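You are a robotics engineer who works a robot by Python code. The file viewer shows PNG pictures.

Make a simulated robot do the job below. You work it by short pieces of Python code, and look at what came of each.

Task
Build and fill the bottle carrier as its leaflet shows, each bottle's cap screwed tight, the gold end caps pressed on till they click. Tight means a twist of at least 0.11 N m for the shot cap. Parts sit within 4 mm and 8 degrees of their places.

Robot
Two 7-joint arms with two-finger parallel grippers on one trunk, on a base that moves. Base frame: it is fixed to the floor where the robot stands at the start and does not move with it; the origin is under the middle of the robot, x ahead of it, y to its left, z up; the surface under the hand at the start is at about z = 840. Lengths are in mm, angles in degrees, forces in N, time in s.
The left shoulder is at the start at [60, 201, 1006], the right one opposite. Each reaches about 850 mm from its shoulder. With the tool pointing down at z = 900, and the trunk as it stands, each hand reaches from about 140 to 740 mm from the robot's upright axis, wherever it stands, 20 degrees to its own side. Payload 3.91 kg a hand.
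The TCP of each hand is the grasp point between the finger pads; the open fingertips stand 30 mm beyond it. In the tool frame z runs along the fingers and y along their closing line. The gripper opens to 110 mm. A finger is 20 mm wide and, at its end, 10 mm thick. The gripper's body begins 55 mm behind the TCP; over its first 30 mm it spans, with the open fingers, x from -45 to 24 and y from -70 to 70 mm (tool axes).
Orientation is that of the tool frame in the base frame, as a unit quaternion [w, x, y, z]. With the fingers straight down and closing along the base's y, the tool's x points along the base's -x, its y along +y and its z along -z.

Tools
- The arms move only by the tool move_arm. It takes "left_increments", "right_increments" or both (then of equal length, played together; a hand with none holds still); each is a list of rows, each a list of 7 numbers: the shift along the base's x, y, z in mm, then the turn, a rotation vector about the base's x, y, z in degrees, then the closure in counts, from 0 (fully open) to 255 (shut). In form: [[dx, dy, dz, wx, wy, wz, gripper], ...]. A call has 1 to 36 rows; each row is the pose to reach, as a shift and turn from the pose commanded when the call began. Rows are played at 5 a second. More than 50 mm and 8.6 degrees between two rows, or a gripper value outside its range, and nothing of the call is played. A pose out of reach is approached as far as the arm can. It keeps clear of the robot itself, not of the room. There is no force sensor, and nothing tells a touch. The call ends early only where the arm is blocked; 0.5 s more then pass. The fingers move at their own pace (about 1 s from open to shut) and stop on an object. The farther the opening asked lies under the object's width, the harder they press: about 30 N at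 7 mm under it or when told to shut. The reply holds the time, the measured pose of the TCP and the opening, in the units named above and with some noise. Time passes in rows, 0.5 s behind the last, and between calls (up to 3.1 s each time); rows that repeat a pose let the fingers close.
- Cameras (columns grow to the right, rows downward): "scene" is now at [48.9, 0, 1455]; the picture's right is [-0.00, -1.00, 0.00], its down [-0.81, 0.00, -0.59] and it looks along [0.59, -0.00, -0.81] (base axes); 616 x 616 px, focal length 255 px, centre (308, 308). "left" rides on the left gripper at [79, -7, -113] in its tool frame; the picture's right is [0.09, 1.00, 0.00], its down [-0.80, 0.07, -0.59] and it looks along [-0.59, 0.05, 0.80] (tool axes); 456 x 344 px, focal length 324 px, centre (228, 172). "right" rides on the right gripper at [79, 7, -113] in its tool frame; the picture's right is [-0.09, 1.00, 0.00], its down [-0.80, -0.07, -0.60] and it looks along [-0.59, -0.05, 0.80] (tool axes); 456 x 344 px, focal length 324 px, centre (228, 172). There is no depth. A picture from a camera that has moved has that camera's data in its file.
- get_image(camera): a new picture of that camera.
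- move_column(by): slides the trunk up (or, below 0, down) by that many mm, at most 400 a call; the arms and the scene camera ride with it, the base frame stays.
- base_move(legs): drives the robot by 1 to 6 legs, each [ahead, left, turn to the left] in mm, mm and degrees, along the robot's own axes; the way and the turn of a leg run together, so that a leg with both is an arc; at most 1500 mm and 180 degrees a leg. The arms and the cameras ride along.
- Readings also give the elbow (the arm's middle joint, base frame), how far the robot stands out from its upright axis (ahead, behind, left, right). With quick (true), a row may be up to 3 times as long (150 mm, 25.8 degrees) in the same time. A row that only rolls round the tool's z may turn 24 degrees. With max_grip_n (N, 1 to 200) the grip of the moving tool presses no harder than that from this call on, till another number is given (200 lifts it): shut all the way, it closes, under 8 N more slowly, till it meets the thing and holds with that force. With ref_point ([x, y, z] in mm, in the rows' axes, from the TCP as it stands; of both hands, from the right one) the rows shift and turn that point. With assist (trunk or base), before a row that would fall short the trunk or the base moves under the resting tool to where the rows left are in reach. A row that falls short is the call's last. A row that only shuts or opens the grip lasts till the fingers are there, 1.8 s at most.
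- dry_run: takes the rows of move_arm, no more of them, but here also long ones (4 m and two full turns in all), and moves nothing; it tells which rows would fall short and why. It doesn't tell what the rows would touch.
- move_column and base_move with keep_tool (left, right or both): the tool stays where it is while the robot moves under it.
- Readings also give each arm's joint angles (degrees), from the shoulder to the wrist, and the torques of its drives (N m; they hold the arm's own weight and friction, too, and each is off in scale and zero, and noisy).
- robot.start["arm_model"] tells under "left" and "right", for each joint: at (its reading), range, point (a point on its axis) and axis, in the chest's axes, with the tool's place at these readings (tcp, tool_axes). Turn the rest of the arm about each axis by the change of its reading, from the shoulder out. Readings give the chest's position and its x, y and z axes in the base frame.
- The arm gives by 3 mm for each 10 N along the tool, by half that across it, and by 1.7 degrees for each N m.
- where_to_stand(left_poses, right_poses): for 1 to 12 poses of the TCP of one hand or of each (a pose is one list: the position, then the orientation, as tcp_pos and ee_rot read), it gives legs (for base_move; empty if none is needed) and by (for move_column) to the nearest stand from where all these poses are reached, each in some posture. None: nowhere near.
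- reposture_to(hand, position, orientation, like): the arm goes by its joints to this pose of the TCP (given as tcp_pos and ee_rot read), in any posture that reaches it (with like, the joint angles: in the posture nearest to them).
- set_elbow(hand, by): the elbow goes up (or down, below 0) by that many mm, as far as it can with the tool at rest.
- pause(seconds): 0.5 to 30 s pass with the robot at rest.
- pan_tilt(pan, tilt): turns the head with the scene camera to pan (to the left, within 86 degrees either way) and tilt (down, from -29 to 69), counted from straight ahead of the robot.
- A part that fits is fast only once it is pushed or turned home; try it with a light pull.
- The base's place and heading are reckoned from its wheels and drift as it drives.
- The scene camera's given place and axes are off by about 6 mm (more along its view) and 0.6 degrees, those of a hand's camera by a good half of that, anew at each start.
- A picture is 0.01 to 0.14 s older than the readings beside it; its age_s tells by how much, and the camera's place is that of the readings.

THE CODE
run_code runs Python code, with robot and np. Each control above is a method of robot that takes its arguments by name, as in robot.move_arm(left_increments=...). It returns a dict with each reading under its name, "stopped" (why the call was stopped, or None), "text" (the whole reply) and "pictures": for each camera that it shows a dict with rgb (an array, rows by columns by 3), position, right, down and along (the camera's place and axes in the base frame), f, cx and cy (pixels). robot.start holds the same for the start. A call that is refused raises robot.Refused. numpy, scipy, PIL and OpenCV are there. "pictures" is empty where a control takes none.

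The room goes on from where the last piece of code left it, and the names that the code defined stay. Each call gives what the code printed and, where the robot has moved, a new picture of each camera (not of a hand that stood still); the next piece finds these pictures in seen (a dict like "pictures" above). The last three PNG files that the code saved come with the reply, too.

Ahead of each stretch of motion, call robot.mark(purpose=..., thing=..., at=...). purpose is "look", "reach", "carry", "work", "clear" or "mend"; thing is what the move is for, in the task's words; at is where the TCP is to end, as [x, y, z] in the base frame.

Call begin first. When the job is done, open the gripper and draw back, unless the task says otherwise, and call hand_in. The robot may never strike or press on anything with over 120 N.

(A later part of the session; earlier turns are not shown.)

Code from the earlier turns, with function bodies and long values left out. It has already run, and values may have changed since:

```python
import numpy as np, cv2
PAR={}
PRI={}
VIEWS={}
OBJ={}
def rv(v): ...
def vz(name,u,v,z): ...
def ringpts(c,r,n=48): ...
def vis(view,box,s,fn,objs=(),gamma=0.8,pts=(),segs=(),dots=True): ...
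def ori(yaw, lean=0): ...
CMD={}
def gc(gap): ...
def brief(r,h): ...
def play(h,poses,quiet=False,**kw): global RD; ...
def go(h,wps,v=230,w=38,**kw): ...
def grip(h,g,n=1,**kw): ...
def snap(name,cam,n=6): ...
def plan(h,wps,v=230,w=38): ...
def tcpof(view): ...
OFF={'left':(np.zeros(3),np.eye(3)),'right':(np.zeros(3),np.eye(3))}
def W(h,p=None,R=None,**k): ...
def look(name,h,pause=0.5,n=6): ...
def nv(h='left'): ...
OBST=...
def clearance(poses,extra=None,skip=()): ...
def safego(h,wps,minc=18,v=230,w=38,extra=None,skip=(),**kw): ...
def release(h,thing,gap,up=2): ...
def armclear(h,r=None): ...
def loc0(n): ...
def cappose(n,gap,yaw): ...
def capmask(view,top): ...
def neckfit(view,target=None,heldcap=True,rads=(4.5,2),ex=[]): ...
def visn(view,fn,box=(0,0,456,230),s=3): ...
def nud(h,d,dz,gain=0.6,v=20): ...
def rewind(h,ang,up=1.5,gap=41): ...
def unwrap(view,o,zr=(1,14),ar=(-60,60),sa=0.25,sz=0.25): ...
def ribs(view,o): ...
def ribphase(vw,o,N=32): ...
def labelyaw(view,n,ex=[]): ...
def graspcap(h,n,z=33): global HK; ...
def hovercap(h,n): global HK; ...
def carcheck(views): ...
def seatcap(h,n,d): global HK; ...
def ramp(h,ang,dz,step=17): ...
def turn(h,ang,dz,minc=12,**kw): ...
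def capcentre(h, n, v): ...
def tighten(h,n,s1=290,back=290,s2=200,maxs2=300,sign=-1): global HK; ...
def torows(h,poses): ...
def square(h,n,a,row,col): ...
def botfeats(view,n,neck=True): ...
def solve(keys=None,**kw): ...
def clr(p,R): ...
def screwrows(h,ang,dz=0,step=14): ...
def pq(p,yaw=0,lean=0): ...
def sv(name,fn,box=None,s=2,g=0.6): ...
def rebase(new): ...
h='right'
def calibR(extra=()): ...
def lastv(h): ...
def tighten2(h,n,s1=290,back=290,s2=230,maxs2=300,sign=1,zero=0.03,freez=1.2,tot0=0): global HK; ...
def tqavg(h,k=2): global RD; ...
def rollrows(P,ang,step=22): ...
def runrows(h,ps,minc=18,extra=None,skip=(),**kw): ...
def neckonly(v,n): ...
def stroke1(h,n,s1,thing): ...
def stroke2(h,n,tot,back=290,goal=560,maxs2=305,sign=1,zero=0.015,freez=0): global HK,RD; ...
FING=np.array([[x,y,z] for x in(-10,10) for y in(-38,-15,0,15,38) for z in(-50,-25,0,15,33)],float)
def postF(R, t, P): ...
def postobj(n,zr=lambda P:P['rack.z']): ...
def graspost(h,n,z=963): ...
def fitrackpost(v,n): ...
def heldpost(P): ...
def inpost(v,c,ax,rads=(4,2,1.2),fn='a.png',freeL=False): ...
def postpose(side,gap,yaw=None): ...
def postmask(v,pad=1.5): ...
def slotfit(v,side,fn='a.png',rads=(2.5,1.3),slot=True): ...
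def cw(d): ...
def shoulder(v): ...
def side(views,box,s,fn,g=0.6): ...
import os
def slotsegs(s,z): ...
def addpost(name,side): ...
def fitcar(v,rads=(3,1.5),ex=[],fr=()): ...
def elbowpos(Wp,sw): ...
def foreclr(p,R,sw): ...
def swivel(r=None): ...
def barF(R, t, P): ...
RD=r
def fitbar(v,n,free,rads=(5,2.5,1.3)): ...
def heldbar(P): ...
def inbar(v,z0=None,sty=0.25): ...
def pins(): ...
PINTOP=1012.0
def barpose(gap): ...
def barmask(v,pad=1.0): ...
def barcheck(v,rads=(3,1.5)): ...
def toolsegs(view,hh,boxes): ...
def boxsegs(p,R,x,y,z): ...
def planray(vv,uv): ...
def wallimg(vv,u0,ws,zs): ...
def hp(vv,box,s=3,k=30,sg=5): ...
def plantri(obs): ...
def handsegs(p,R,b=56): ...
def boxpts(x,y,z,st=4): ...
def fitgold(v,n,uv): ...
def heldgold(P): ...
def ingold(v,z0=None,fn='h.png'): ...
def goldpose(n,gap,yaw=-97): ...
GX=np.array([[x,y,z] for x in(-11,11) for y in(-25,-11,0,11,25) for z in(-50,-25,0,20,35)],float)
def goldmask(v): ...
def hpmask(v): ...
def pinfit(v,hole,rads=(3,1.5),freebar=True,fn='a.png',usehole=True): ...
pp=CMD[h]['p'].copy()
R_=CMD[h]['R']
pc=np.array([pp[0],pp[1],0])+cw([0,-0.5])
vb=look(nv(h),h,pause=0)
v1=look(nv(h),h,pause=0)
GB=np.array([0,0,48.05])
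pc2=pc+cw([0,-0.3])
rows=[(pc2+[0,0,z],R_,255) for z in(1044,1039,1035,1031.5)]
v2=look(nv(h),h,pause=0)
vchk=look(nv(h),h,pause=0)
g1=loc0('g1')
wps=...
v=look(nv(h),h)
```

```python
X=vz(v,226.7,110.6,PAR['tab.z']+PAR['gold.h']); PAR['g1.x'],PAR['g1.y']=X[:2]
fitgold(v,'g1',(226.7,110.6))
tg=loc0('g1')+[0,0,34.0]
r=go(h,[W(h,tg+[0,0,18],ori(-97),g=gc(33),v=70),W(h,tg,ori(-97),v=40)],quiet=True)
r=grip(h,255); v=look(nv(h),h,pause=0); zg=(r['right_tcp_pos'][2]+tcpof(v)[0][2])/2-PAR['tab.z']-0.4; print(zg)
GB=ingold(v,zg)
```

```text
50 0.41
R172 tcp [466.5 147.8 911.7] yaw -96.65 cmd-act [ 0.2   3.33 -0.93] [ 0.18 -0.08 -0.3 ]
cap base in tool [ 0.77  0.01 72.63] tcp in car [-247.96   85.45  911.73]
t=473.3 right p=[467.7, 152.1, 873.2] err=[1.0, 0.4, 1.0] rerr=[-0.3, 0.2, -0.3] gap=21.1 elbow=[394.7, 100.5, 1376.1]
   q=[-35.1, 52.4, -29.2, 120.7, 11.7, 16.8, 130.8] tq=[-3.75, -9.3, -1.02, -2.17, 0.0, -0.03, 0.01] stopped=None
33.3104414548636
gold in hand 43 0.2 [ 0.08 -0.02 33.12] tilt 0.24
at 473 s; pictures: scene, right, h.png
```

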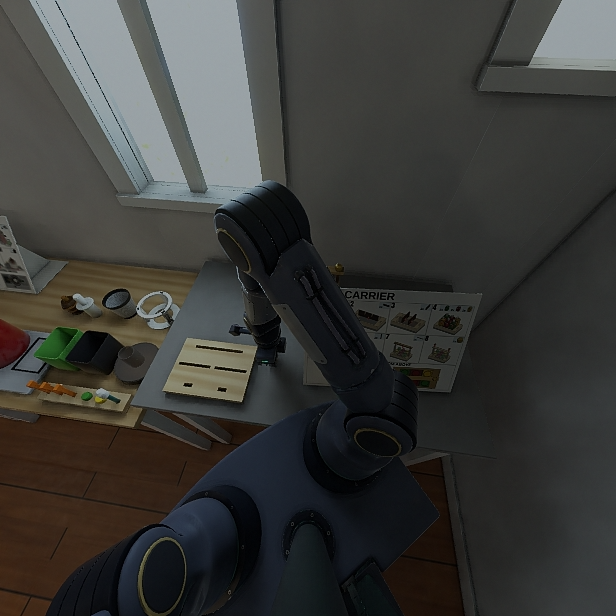

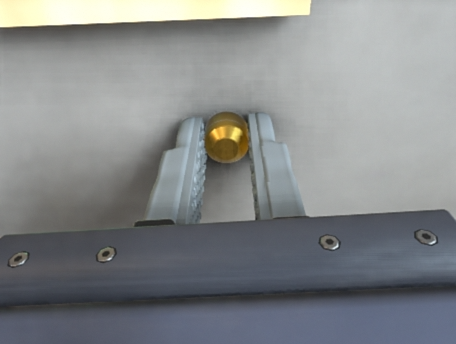

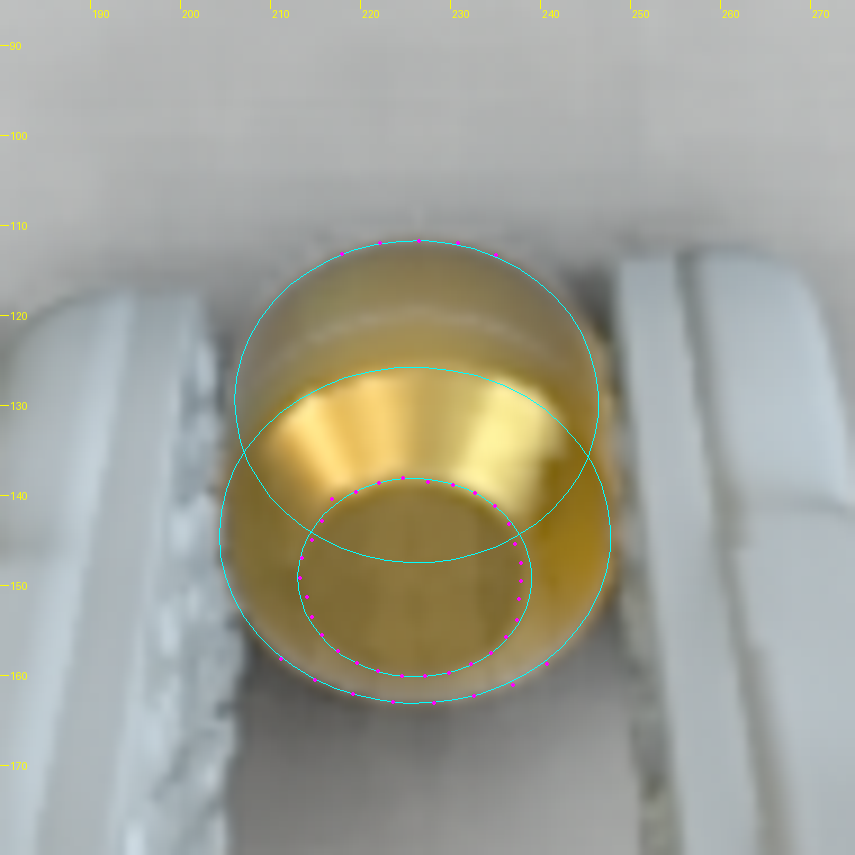

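```python
OFF[h]=(np.array([0.8,1.2,-0.3]),rv(np.array([0.03,0,0.1]))); p0=CMD[h]['p'].copy()
Re=ori(-97); pe=np.r_[OBJ['hp'](PAR)['c1'][:2],PINTOP+14]-Re@GB
robot.mark(purpose="carry",thing="gold end cap",at=(pe-[0,0,23]).tolist())
wps=[dict(p=p0+[2,2,40],v=150),W(h,[550,178,1010],Re),W(h,[670,140,1070],Re),W(h,pe+[-3,1,6],Re,v=130),W(h,pe,Re,v=40)]
r=safego(h,wps,w=41,minc=12,extra=GX); armclear(h)
v=look(nv(h),h); GB=ingold(v); PRI['hp.x']=(PAR['hp.x'],1.2); PRI['hp.y']=(PAR['hp.y'],1.2); d=pinfit(v,'h1')
```

```text
clearance {'leaf': (52, 0), 'wall': (115, 11), 'sill': (82, 11), 'side': (783, 0), 'pR': (177, 11), 'pL': (17, 11), 'caps': (80, 11), 'bar': (22, 11), 'gR': (165, 11)}
t=476.2 right p=[715.8, 124.0, 1059.1] err=[0.5, -2.6, 0.3] rerr=[-0.2, 0.2, -0.5] gap=21.1 elbow=[440.0, 32.3, 1380.2]
   q=[-19.1, 44.9, -38.2, 70.7, 6.5, 68.0, 115.6] tq=[-5.53, -11.93, -1.04, -5.88, 0.06, 0.04, -0.03] stopped=None
arm axis to leaflet: upper 245.0 fore 221.0
gold in hand 43 0.27 [ 0.17  0.09 33.23] tilt 0.24
{'car': (31, np.float64(0.21)), 'hp': (24, np.float64(0.31)), 'hp_': (14, np.float64(0.48))}
R174 tcp [ 714.8  124.2 1058.5] yaw -97.22 cmd-act [0.51 2.42 0.33] [ 0.22 -0.19  0.32]
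hole in carrier [   1.22   93.72 1001.97] cap base - hole top [ 0.13 -1.56 23.29]
at 477 s; pictures: scene, right, h.png, a.png
```

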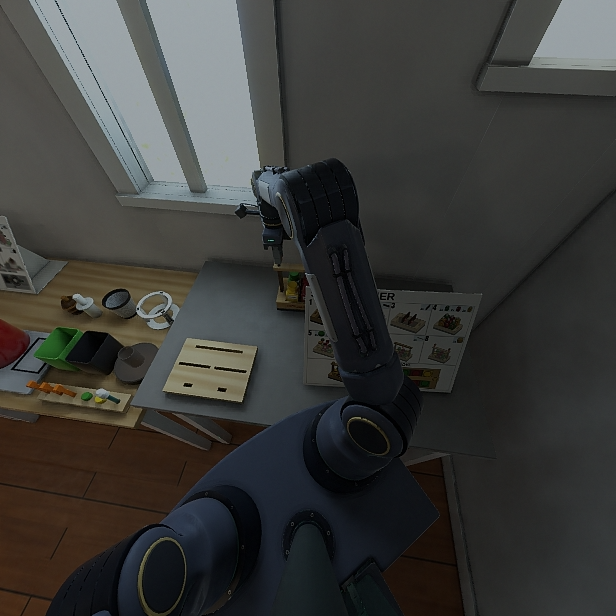

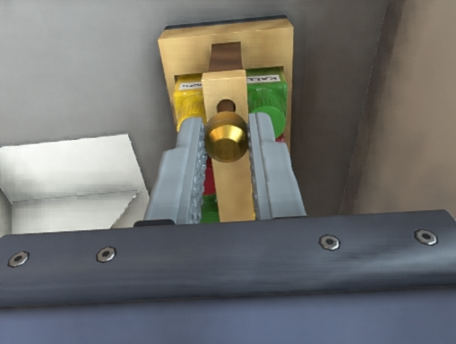

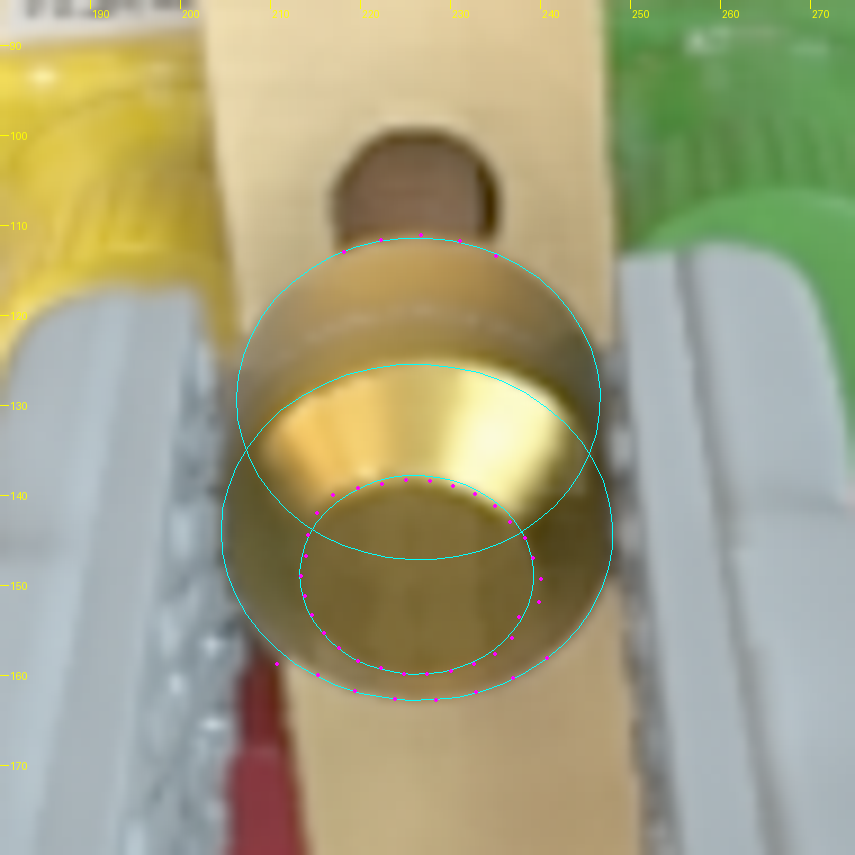

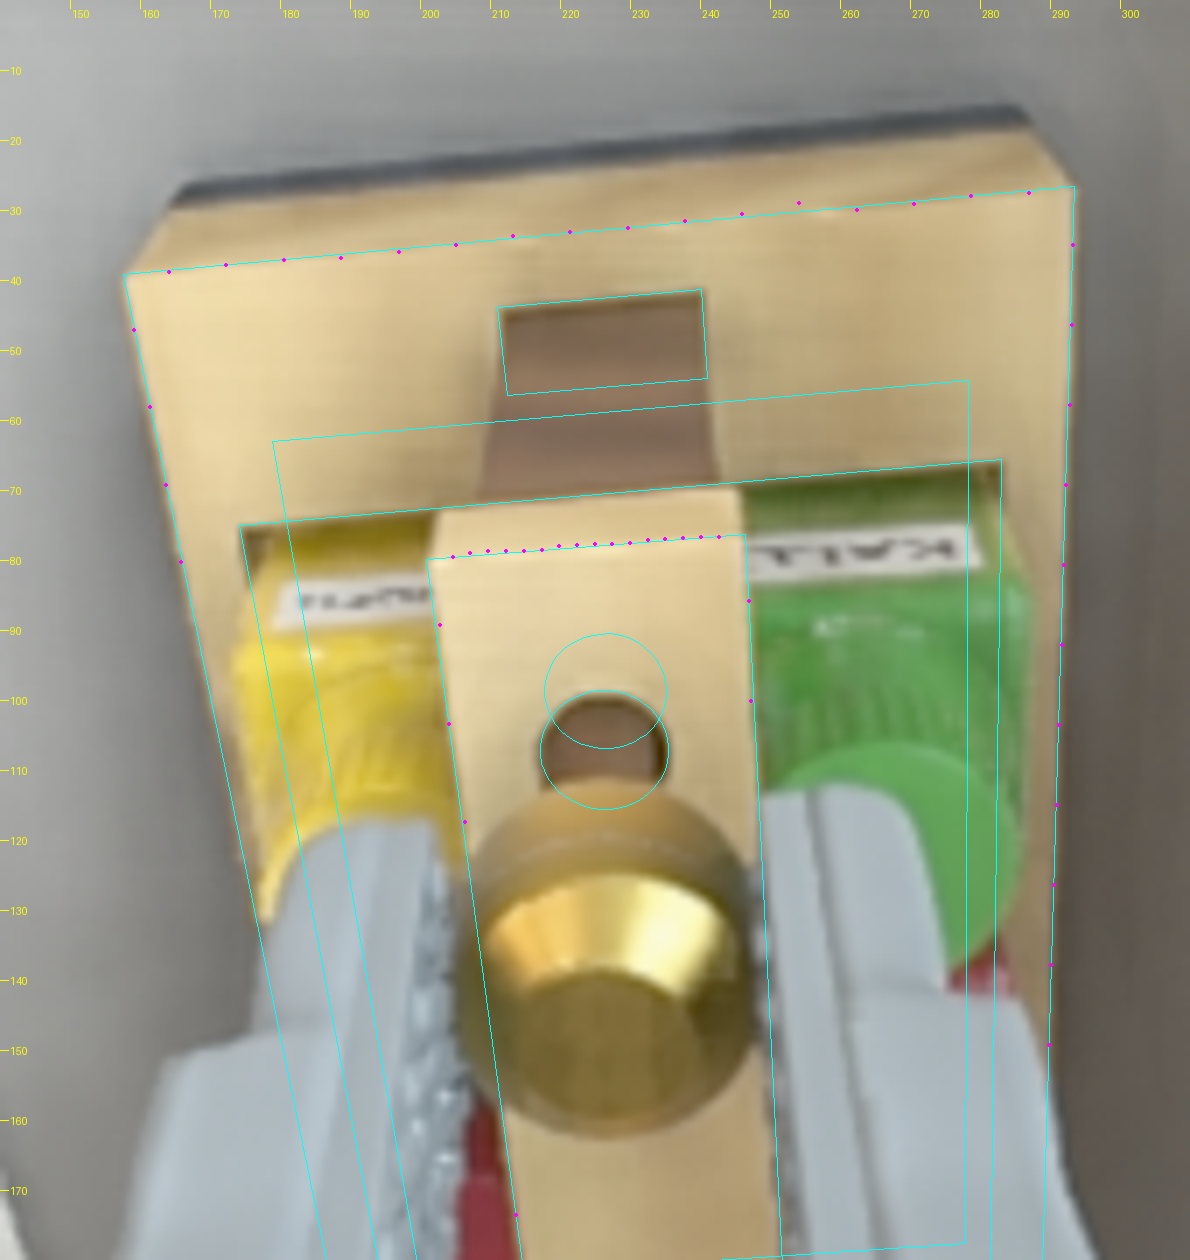

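```python
p=CMD[h]['p'].copy(); e=cw([-0.8,0.4])
go(h,[dict(p=p+e+[0,0,-11],v=40),dict(p=p+e+[0,0,-20],v=15)],quiet=True)
v=look(nv(h),h,pause=0); va=v; print(brief(RD,h)); G0={k:PAR[k] for k in PAR if k.startswith('GH.')}; ingold(v); PAR.update(G0); d=pinfit(v,'h1',freebar=False,usehole=False)
```

```text
t=478.1 right p=[715.9, 126.1, 1040.5] err=[1.3, -1.0, 1.7] rerr=[-0.2, 0.2, -0.5] gap=21.1 elbow=[445.4, 38.1, 1374.7]
   q=[-18.4, 46.3, -37.8, 71.9, 7.1, 65.5, 115.3] tq=[-5.13, -12.44, -1.17, -6.08, 0.0, 0.0, -0.01] stopped=None
gold in hand 43 0.26 [ 0.38  0.18 32.75] tilt 0.39
{'car': (31, np.float64(0.23)), 'hp': (21, np.float64(0.17))}
R175 tcp [ 714.6  125.2 1039.3] yaw -97.17 cmd-act [ 0.01  1.92 -0.44] [ 0.3  -0.08  0.27]
hole in carrier [   1.22   93.72 1001.97] cap base - hole top [-0.16 -0.65  4.06]
at 478 s; pictures: scene, right, h.png, a.png
```

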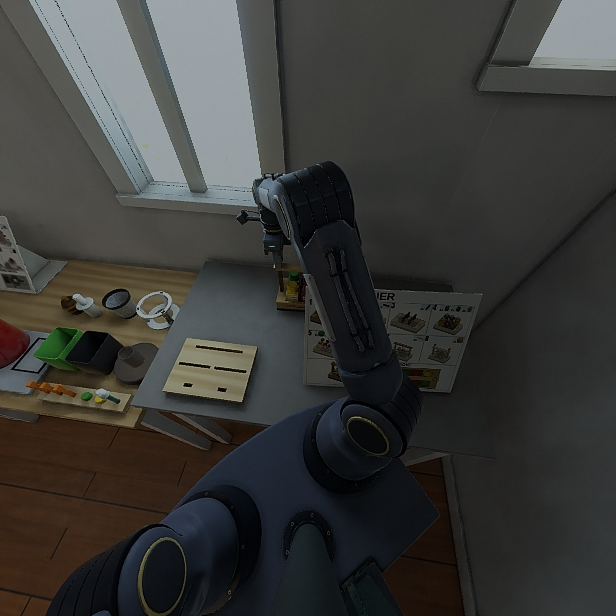

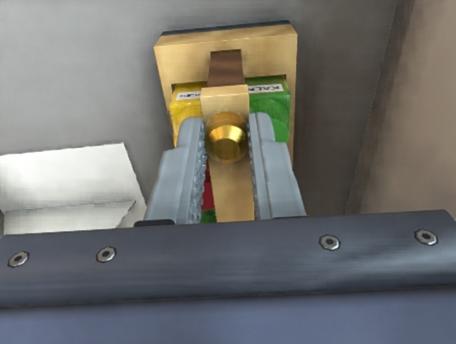

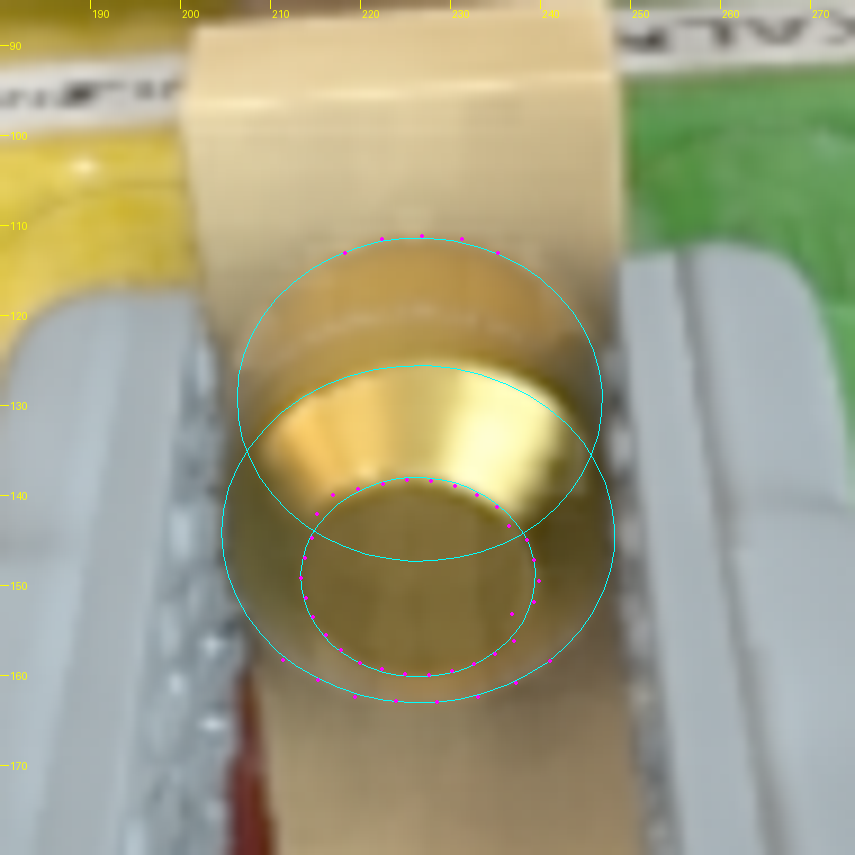

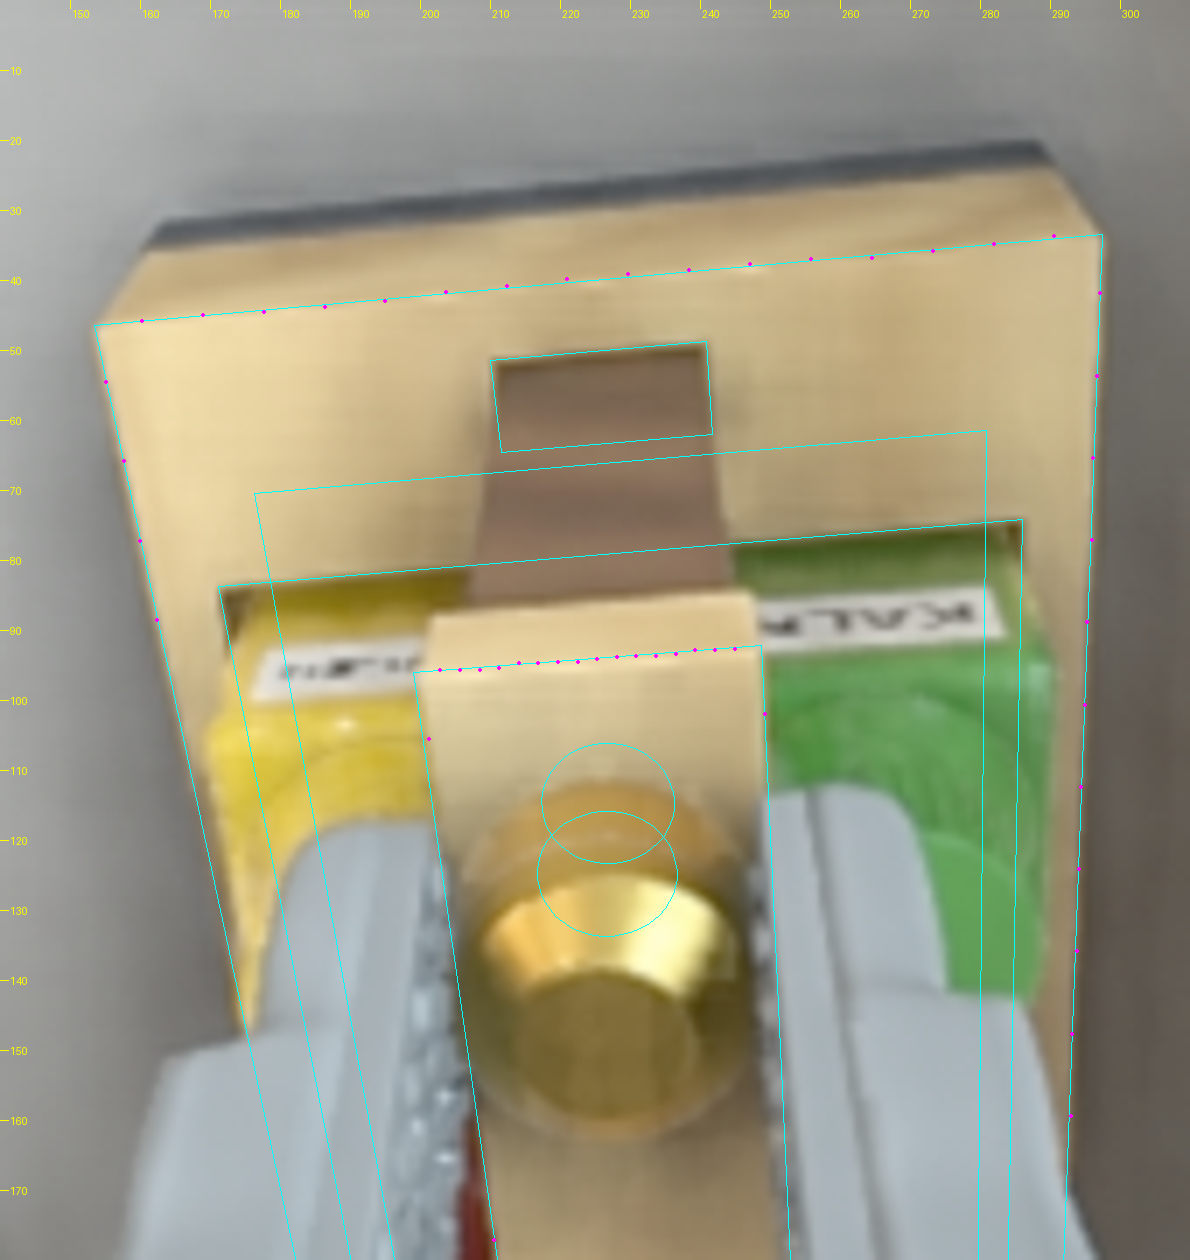

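```python
import inspect
print(CMD[h] if isinstance(CMD,dict) else CMD)
print(brief(RD,h))
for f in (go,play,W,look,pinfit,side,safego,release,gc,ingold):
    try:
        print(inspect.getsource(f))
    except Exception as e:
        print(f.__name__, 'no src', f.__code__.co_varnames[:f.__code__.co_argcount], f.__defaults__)
```

```text
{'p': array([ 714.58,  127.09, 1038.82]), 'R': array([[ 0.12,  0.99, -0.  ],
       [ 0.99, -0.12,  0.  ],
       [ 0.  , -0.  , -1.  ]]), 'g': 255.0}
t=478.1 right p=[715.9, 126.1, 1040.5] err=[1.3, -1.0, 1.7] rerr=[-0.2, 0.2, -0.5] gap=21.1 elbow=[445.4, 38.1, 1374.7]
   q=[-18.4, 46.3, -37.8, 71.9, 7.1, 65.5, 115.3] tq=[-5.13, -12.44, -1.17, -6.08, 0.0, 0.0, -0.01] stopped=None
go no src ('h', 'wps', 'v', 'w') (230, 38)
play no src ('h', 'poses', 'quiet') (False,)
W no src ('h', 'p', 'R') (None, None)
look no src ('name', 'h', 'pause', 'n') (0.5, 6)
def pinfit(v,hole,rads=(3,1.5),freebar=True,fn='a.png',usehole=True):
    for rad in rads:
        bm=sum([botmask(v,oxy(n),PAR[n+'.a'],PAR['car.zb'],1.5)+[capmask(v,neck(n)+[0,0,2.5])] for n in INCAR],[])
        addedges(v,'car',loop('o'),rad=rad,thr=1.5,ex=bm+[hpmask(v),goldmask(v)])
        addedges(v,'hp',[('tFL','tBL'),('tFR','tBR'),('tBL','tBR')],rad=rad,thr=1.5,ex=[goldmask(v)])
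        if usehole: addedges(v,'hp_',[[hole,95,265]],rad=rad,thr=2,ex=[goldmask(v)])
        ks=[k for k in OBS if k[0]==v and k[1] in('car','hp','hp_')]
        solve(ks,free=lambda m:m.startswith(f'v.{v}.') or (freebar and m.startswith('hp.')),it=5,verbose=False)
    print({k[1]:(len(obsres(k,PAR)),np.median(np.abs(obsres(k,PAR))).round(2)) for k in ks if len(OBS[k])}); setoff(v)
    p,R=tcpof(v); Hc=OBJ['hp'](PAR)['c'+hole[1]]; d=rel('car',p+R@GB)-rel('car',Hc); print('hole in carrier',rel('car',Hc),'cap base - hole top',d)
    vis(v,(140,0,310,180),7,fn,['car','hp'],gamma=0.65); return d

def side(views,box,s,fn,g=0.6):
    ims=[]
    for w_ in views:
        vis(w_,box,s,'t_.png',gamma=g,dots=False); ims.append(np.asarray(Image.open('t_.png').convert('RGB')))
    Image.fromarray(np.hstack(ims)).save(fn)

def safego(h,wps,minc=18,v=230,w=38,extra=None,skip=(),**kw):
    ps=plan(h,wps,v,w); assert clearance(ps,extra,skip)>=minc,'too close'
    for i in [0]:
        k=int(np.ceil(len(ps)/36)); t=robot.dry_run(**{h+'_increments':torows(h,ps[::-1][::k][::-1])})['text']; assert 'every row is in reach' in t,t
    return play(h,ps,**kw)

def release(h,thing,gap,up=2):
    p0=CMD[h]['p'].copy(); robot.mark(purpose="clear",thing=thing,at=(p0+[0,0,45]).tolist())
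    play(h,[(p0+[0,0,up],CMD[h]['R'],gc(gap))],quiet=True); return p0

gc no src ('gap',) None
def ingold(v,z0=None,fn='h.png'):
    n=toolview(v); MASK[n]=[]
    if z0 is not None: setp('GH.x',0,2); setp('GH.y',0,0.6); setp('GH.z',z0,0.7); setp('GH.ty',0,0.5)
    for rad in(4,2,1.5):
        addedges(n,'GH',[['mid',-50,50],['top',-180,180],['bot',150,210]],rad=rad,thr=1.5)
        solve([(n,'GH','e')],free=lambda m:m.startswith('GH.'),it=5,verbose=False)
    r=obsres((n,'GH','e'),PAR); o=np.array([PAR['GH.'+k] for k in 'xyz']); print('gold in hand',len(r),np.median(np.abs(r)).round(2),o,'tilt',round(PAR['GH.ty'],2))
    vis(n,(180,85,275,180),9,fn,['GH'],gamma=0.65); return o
at 478 s; pictures: none, as the robot has not moved
```

```python
pS=CMD[h]['p'].copy(); RS=CMD[h]['R'].copy()
robot.mark(purpose="work",thing="gold end cap",at=[714.6,125.2,1036.5])
play(h,[(pS+[0,0,-3],RS,255),(pS+[0,0,-6],RS,255),(pS+[0,0,-9],RS,255),(pS+[0,0,-11],RS,255)])
vb=nv(h); look(vb,h,0.5)
print(vb, tcpof(vb)[0])
d=pinfit(vb,'h1',freebar=False,usehole=False)
side([va,vb],(150,60,310,220),5,'s.png'); os.remove('t_.png')
```

```text
t=479.0 right p=[715.2, 126.2, 1037.1] err=[0.6, -0.9, 9.3] rerr=[-0.1, -0.1, -0.3] gap=21.1 elbow=[446.5, 36.9, 1375.7]
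   q=[-18.1, 46.7, -37.6, 72.0, 7.3, 64.7, 115.2] tq=[-2.78, -5.92, -0.4, -1.3, 0.09, -0.27, 0.08] stopped=None
R176 [ 715.39  125.7  1035.93]
{'car': (30, np.float64(0.34)), 'hp': (22, np.float64(0.29))}
R176 tcp [ 714.4  126.2 1035.8] yaw -97.17 cmd-act [ 0.14  0.93 -8.01] [0.1  0.2  0.27]
hole in carrier [   1.22   93.72 1001.97] cap base - hole top [-0.27  0.45  0.63]
at 480 s; pictures: scene, right, a.png, s.png
```

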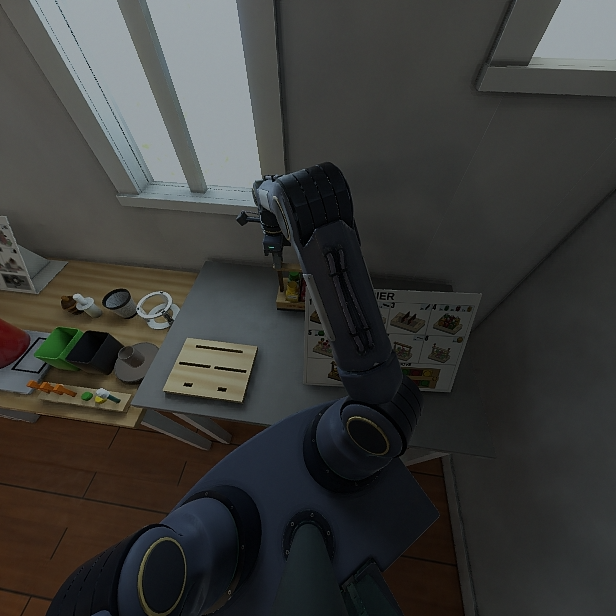

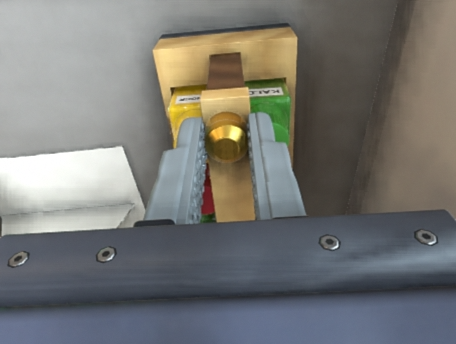

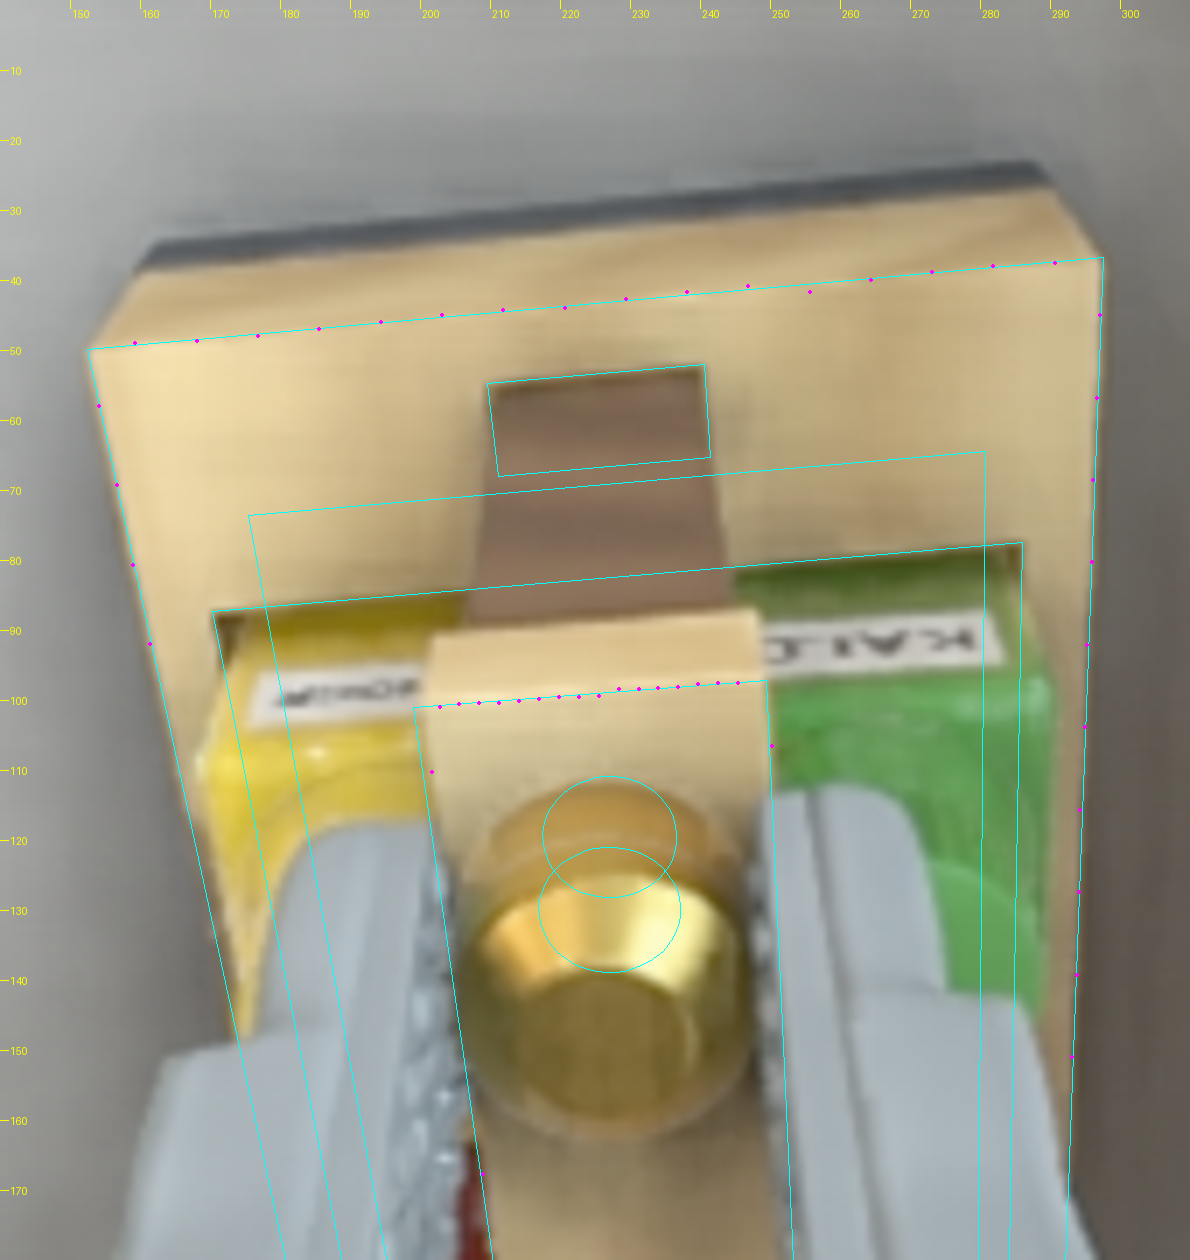

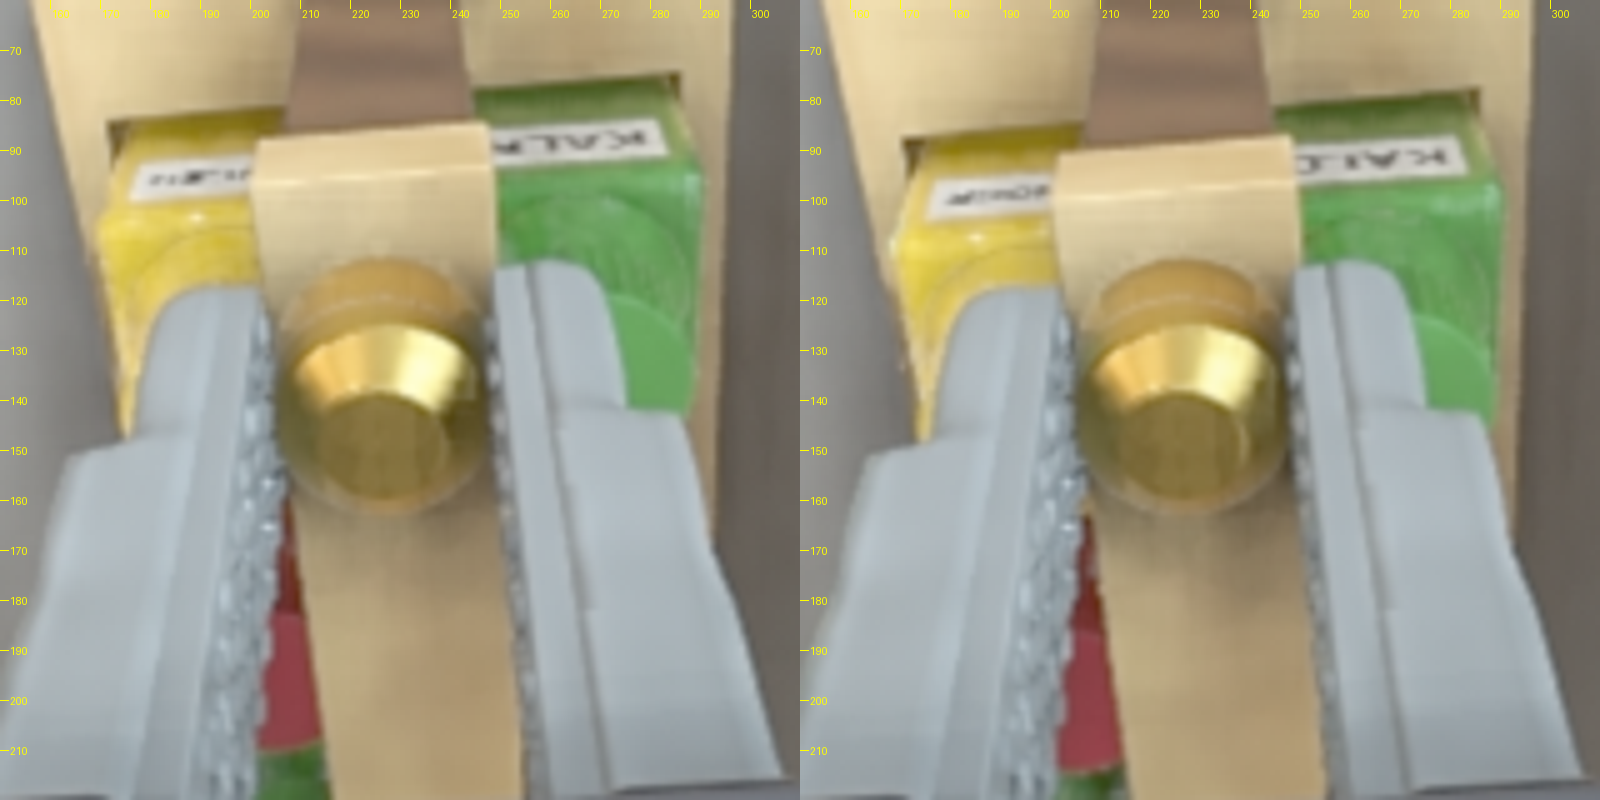

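```python
robot.mark(purpose="work",thing="gold end cap",at=[714.6,125.6,1039.5])
play(h,[(pS+[0,0,-13],RS,255)])
vc=nv(h); look(vc,h,0.5)
d=pinfit(vc,'h1',freebar=False,usehole=False)
play(h,[(pS+[0,0,-8],RS,255),(pS+[0,0,-3],RS,255),(pS+[0,0,-1],RS,255),(pS+[0,0,0.5],RS,255)])
vd=nv(h); look(vd,h,0.5)
print(vd, tcpof(vd)[0])
side([vb,vc,vd],(150,20,310,180),4,'s.png'); os.remove('t_.png')
```

```text
t=479.9 right p=[715.3, 126.4, 1037.0] err=[0.7, -0.7, 11.2] rerr=[0.0, -0.2, -0.3] gap=21.1 elbow=[448.4, 36.7, 1371.2]
   q=[-18.1, 46.7, -37.6, 72.0, 7.3, 64.5, 115.2] tq=[-1.44, -4.8, -0.09, -0.28, 0.08, -0.3, 0.07] stopped=None
{'car': (30, np.float64(0.28)), 'hp': (20, np.float64(0.23))}
R177 tcp [ 714.5  126.2 1035.8] yaw -97.23 cmd-act [ 0.1   0.89 -9.95] [-0.    0.38  0.33]
hole in carrier [   1.22   93.72 1001.97] cap base - hole top [-0.13  0.57  0.58]
t=481.5 right p=[716.3, 125.8, 1039.7] err=[1.7, -1.3, 0.4] rerr=[-0.2, 0.2, -0.3] gap=21.0 elbow=[441.8, 34.6, 1375.6]
   q=[-18.5, 46.3, -37.8, 71.9, 7.1, 65.4, 115.4] tq=[-5.21, -12.25, -1.09, -6.28, 0.03, 0.22, -0.02] stopped=None
R178 [ 715.27  125.73 1039.89]
at 482 s; pictures: scene, right, a.png, s.png
```

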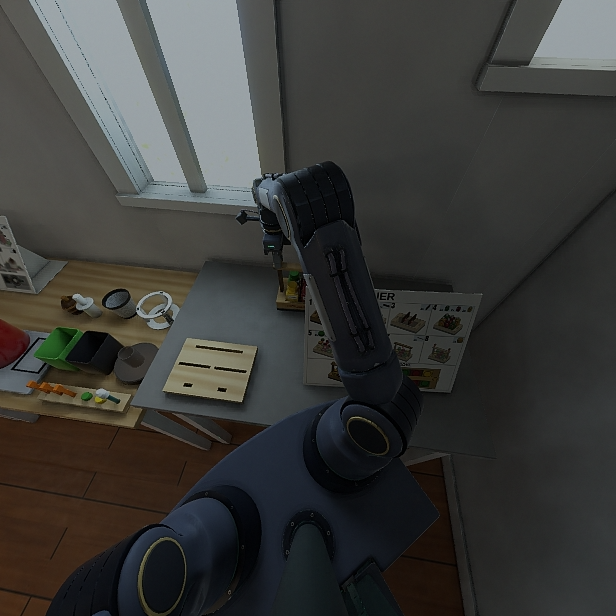

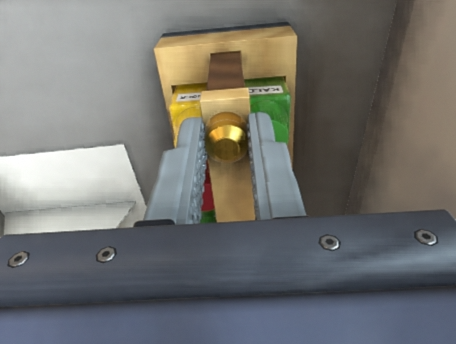

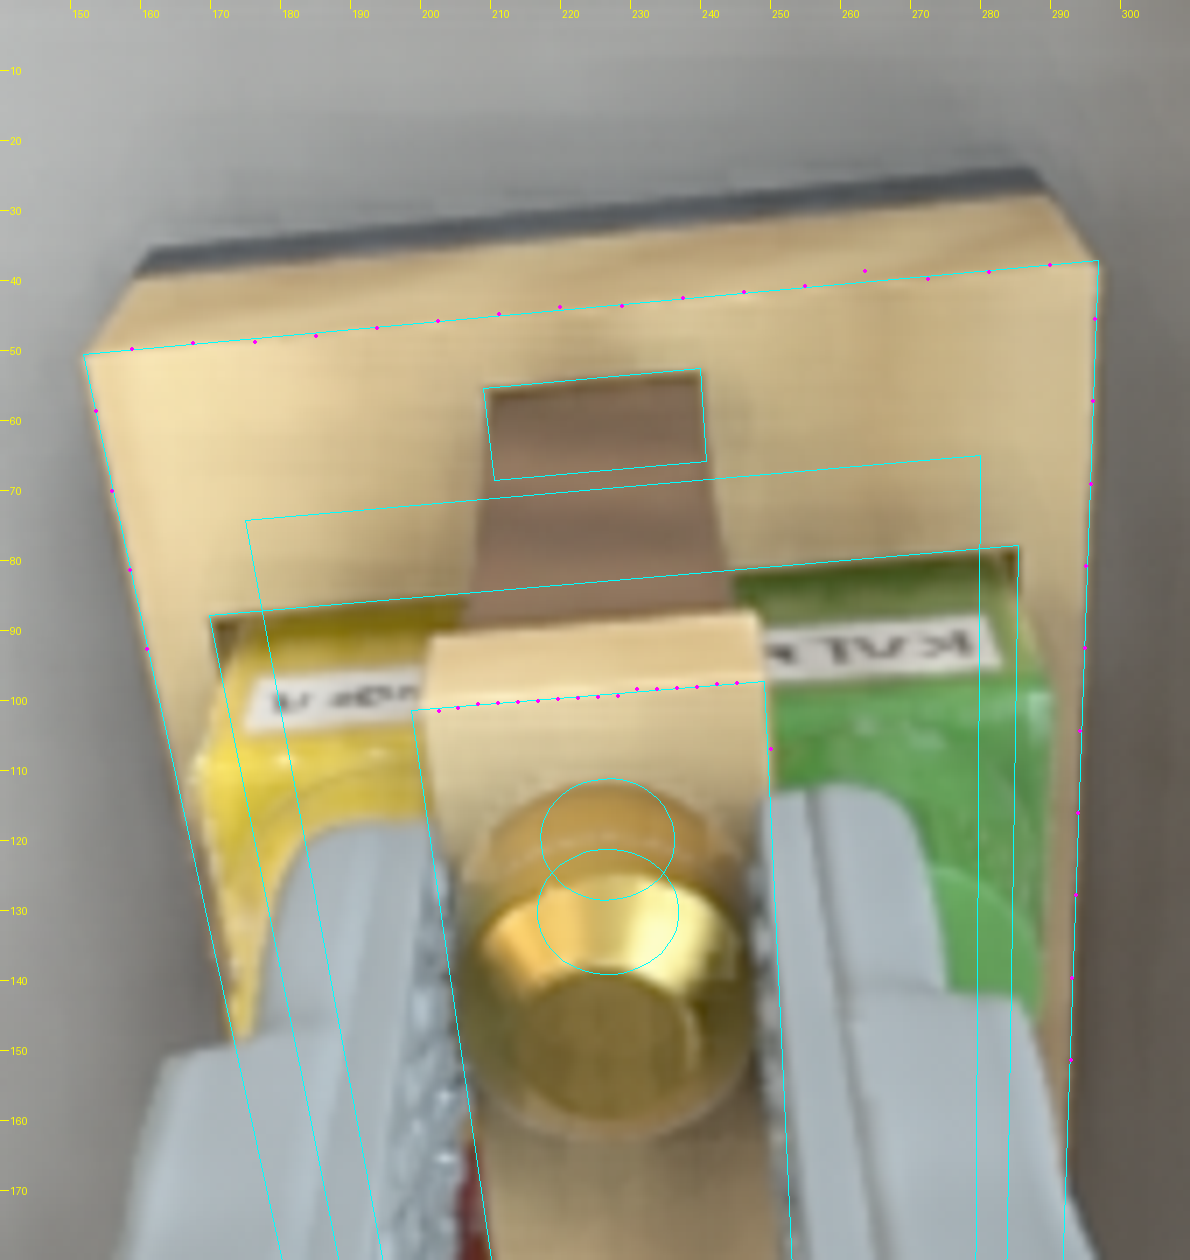

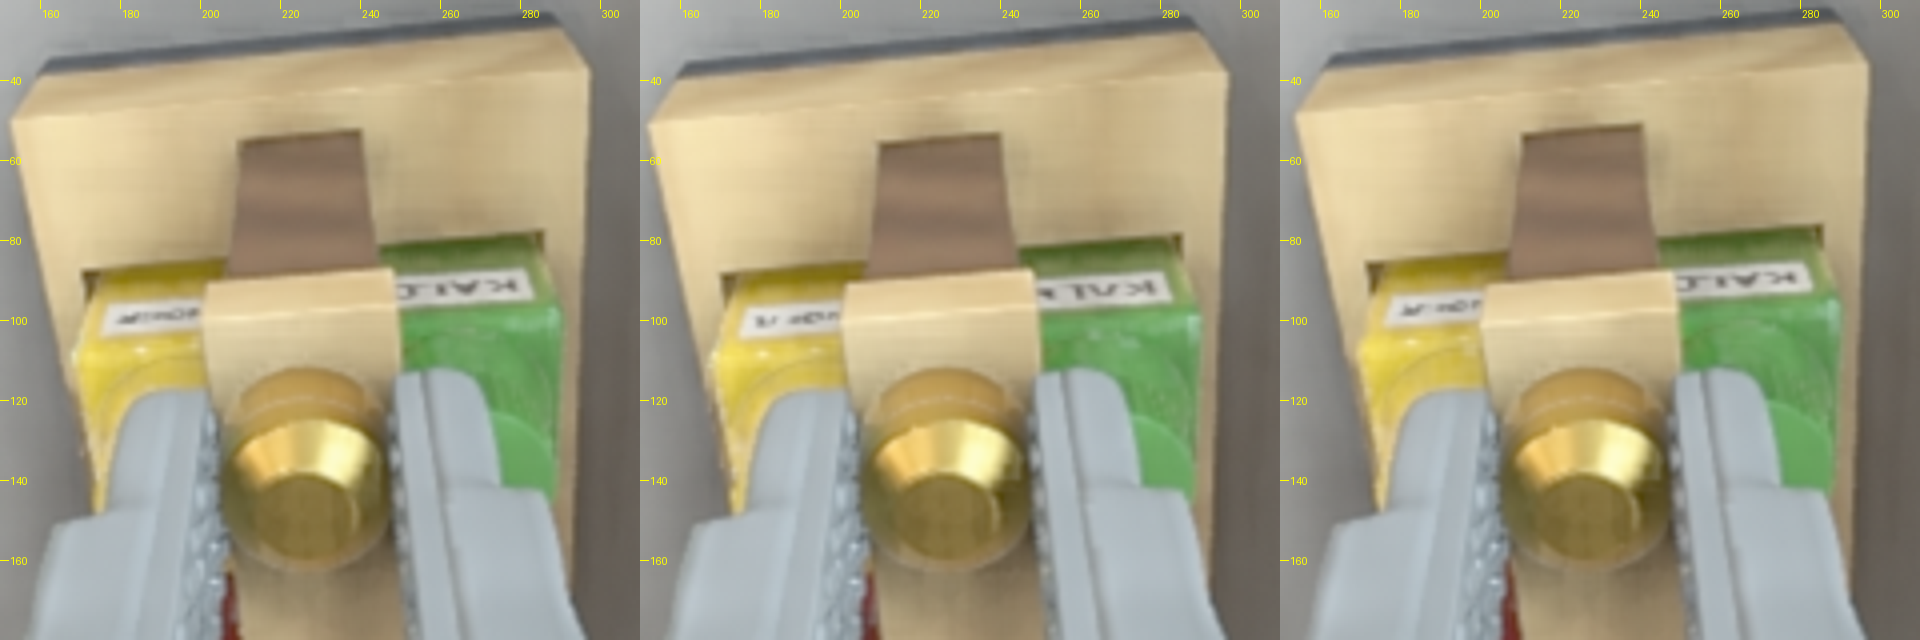

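```python
def getimg(v):
    V_=VIEW[v] if 'VIEW' in globals() else None
    return V_
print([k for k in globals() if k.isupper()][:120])
```

```text
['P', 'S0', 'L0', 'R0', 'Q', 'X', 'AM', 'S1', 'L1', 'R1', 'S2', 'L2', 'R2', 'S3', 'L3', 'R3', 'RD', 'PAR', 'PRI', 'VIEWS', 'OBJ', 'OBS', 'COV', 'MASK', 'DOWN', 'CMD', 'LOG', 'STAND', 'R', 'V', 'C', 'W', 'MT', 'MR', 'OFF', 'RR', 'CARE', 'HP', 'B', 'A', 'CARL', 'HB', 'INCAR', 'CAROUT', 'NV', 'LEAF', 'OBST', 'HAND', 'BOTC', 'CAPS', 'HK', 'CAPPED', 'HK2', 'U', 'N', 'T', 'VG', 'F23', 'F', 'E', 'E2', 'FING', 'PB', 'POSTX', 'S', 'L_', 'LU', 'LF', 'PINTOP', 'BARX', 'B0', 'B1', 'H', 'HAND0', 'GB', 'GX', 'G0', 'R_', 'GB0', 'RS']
at 482 s; pictures: none, as the robot has not moved
```

```python
print(VIEWS[vd].keys())
from scipy.ndimage import gaussian_filter1d
def edge(v,x0,x1,y0,y1,ch=None):
    im=VIEWS[v]['rgb'].astype(float); pr=im[y0:y1,x0:x1].mean((1,2))
    g=np.abs(np.gradient(gaussian_filter1d(pr,0.6))); i=g.argmax(); a,b,c=g[i-1:i+2]; return round(y0+i+0.5*(a-c)/(a-2*b+c),2)
for v in (va,vb,vc,vd):
    print(v,'bar end lower',edge(v,220,230,82,95),'base edge',edge(v,220,230,22,36),'well edge',edge(v,180,190,78,92),'cap mid',edge(v,222,230,119,131))
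```

```text
dict_keys(['p', 'cam', 'stand', 'R', 't', 'f', 'cx', 'cy', 'img', 'rd', 'cmd'])
Traceback (most recent call last):
  File "code189", line 7, in <module>
    print(v,'bar end lower',edge(v,220,230,82,95),'base edge',edge(v,220,230,22,36),'well edge',edge(v,180,190,78,92),'cap mid',edge(v,222,230,119,131))
                            ~~~~^^^^^^^^^^^^^^^^^
  File "code189", line 4, in edge
    im=VIEWS[v]['rgb'].astype(float); pr=im[y0:y1,x0:x1].mean((1,2))
       ~~~~~~~~^^^^^^^
KeyError: 'rgb'
at 482 s; pictures: none, as the robot has not moved
```

```python
def edge(v,x0,x1,y0,y1):
    im=np.asarray(VIEWS[v]['img']).astype(float); pr=im[y0:y1,x0:x1].reshape(y1-y0,-1).mean(1)
    g=np.abs(np.gradient(gaussian_filter1d(pr,0.6))); i=g[1:-1].argmax()+1; a,b,c=g[i-1:i+2]; return round(y0+i+0.5*(a-c)/(a-2*b+c),2)
for v in (va,vb,vc,vd):
    print(v,'bar end lower',edge(v,220,230,82,95),'base edge',edge(v,220,230,22,36),'well edge',edge(v,180,190,78,92),'cap mid',edge(v,222,230,119,131))
```

```text
R175 bar end lower 85.5 base edge 29.31 well edge 82.26 cap mid 124.79
R176 bar end lower 88.33 base edge 32.2 well edge 85.56 cap mid 124.77
R177 bar end lower 88.52 base edge 33.12 well edge 86.35 cap mid 124.81
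R178 bar end lower 88.9 base edge 31.14 well edge 83.83 cap mid 124.81
at 482 s; pictures: none, as the robot has not moved
```

```python
robot.mark(purpose="work",thing="gold end cap",at=[714.5,126.2,1035.8])
play(h,[(pS+[0,0,-4],RS,255),(pS+[0,0,-10],RS,255),(pS+[0,0,-13.5],RS,255)])
ve=nv(h); look(ve,h,0)  if False else snap(ve,h)
print(ve,'bar end lower',edge(ve,220,230,82,95),'base edge',edge(ve,220,230,22,36),'well edge',edge(ve,180,190,78,92),'cap mid',edge(ve,222,230,119,131))
robot.mark(purpose="clear",thing="gold end cap",at=[714.6,127.1,1100])
play(h,[(pS+[0,0,-4],RS,255),(pS+[0,0,-3],RS,gc(36))],quiet=True)
print(brief(RD,h))
```

```text
t=483.0 right p=[715.8, 126.4, 1035.0] err=[1.2, -0.7, 9.7] rerr=[0.0, -0.2, -0.2] gap=21.0 elbow=[446.4, 37.5, 1373.9]
   q=[-18.1, 46.8, -37.6, 72.1, 7.4, 64.3, 115.1] tq=[-1.9, -4.59, -0.48, 0.07, -0.04, -0.19, -0.01] stopped=None
R179 bar end lower 89.32 base edge 34.88 well edge 87.35 cap mid 125.76
t=484.1 right p=[715.3, 125.7, 1038.3] err=[0.7, -1.4, 2.5] rerr=[-0.0, -0.2, -0.2] gap=36.0 elbow=[447.5, 36.1, 1374.0]
   q=[-18.4, 46.2, -37.8, 72.6, 7.2, 64.4, 115.2] tq=[-5.04, -11.6, -1.04, -6.09, 0.04, 0.09, 0.05] stopped=None
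at 484 s; pictures: scene, right
```

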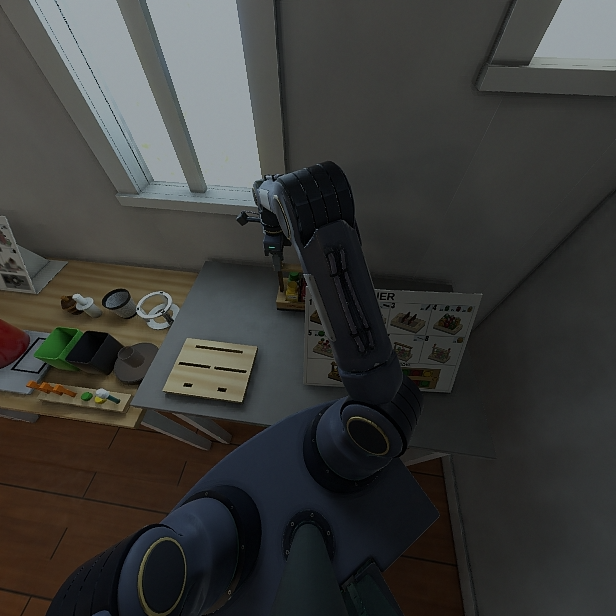

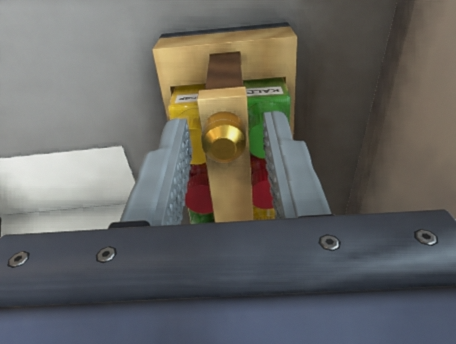

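```python
p1=np.array([706,135,1135.]); p2=np.array([625,165,1215.])
robot.mark(purpose="clear",thing="gold end cap",at=p1.tolist())
wps=[W(h,np.array([714.6,127.1,1078.]),RS,g=gc(60)),W(h,p1,RS,g=0)]
ps=plan(h,wps,230,38)
print(len(ps),[ (np.round(p[0]).tolist(),round(p[2])) for p in ps])
print(robot.dry_run(right_increments=torows(h,ps+[(p2,RS,0)]))['text'])
print(clearance(ps,FING,('gL','bar','pL','caps')))
```

```text
4 [([715.0, 127.0, 1048.0], 116), ([713.0, 130.0, 1081.0], 0), ([708.0, 134.0, 1113.0], 0), ([706.0, 136.0, 1125.0], 0)]
every row is in reach
clearance {'leaf': (133, 0), 'wall': (116, 0), 'sill': (83, 0), 'side': (802, 0), 'pR': (176, 0), 'gR': (159, 0)}
83
at 484 s; pictures: scene
```

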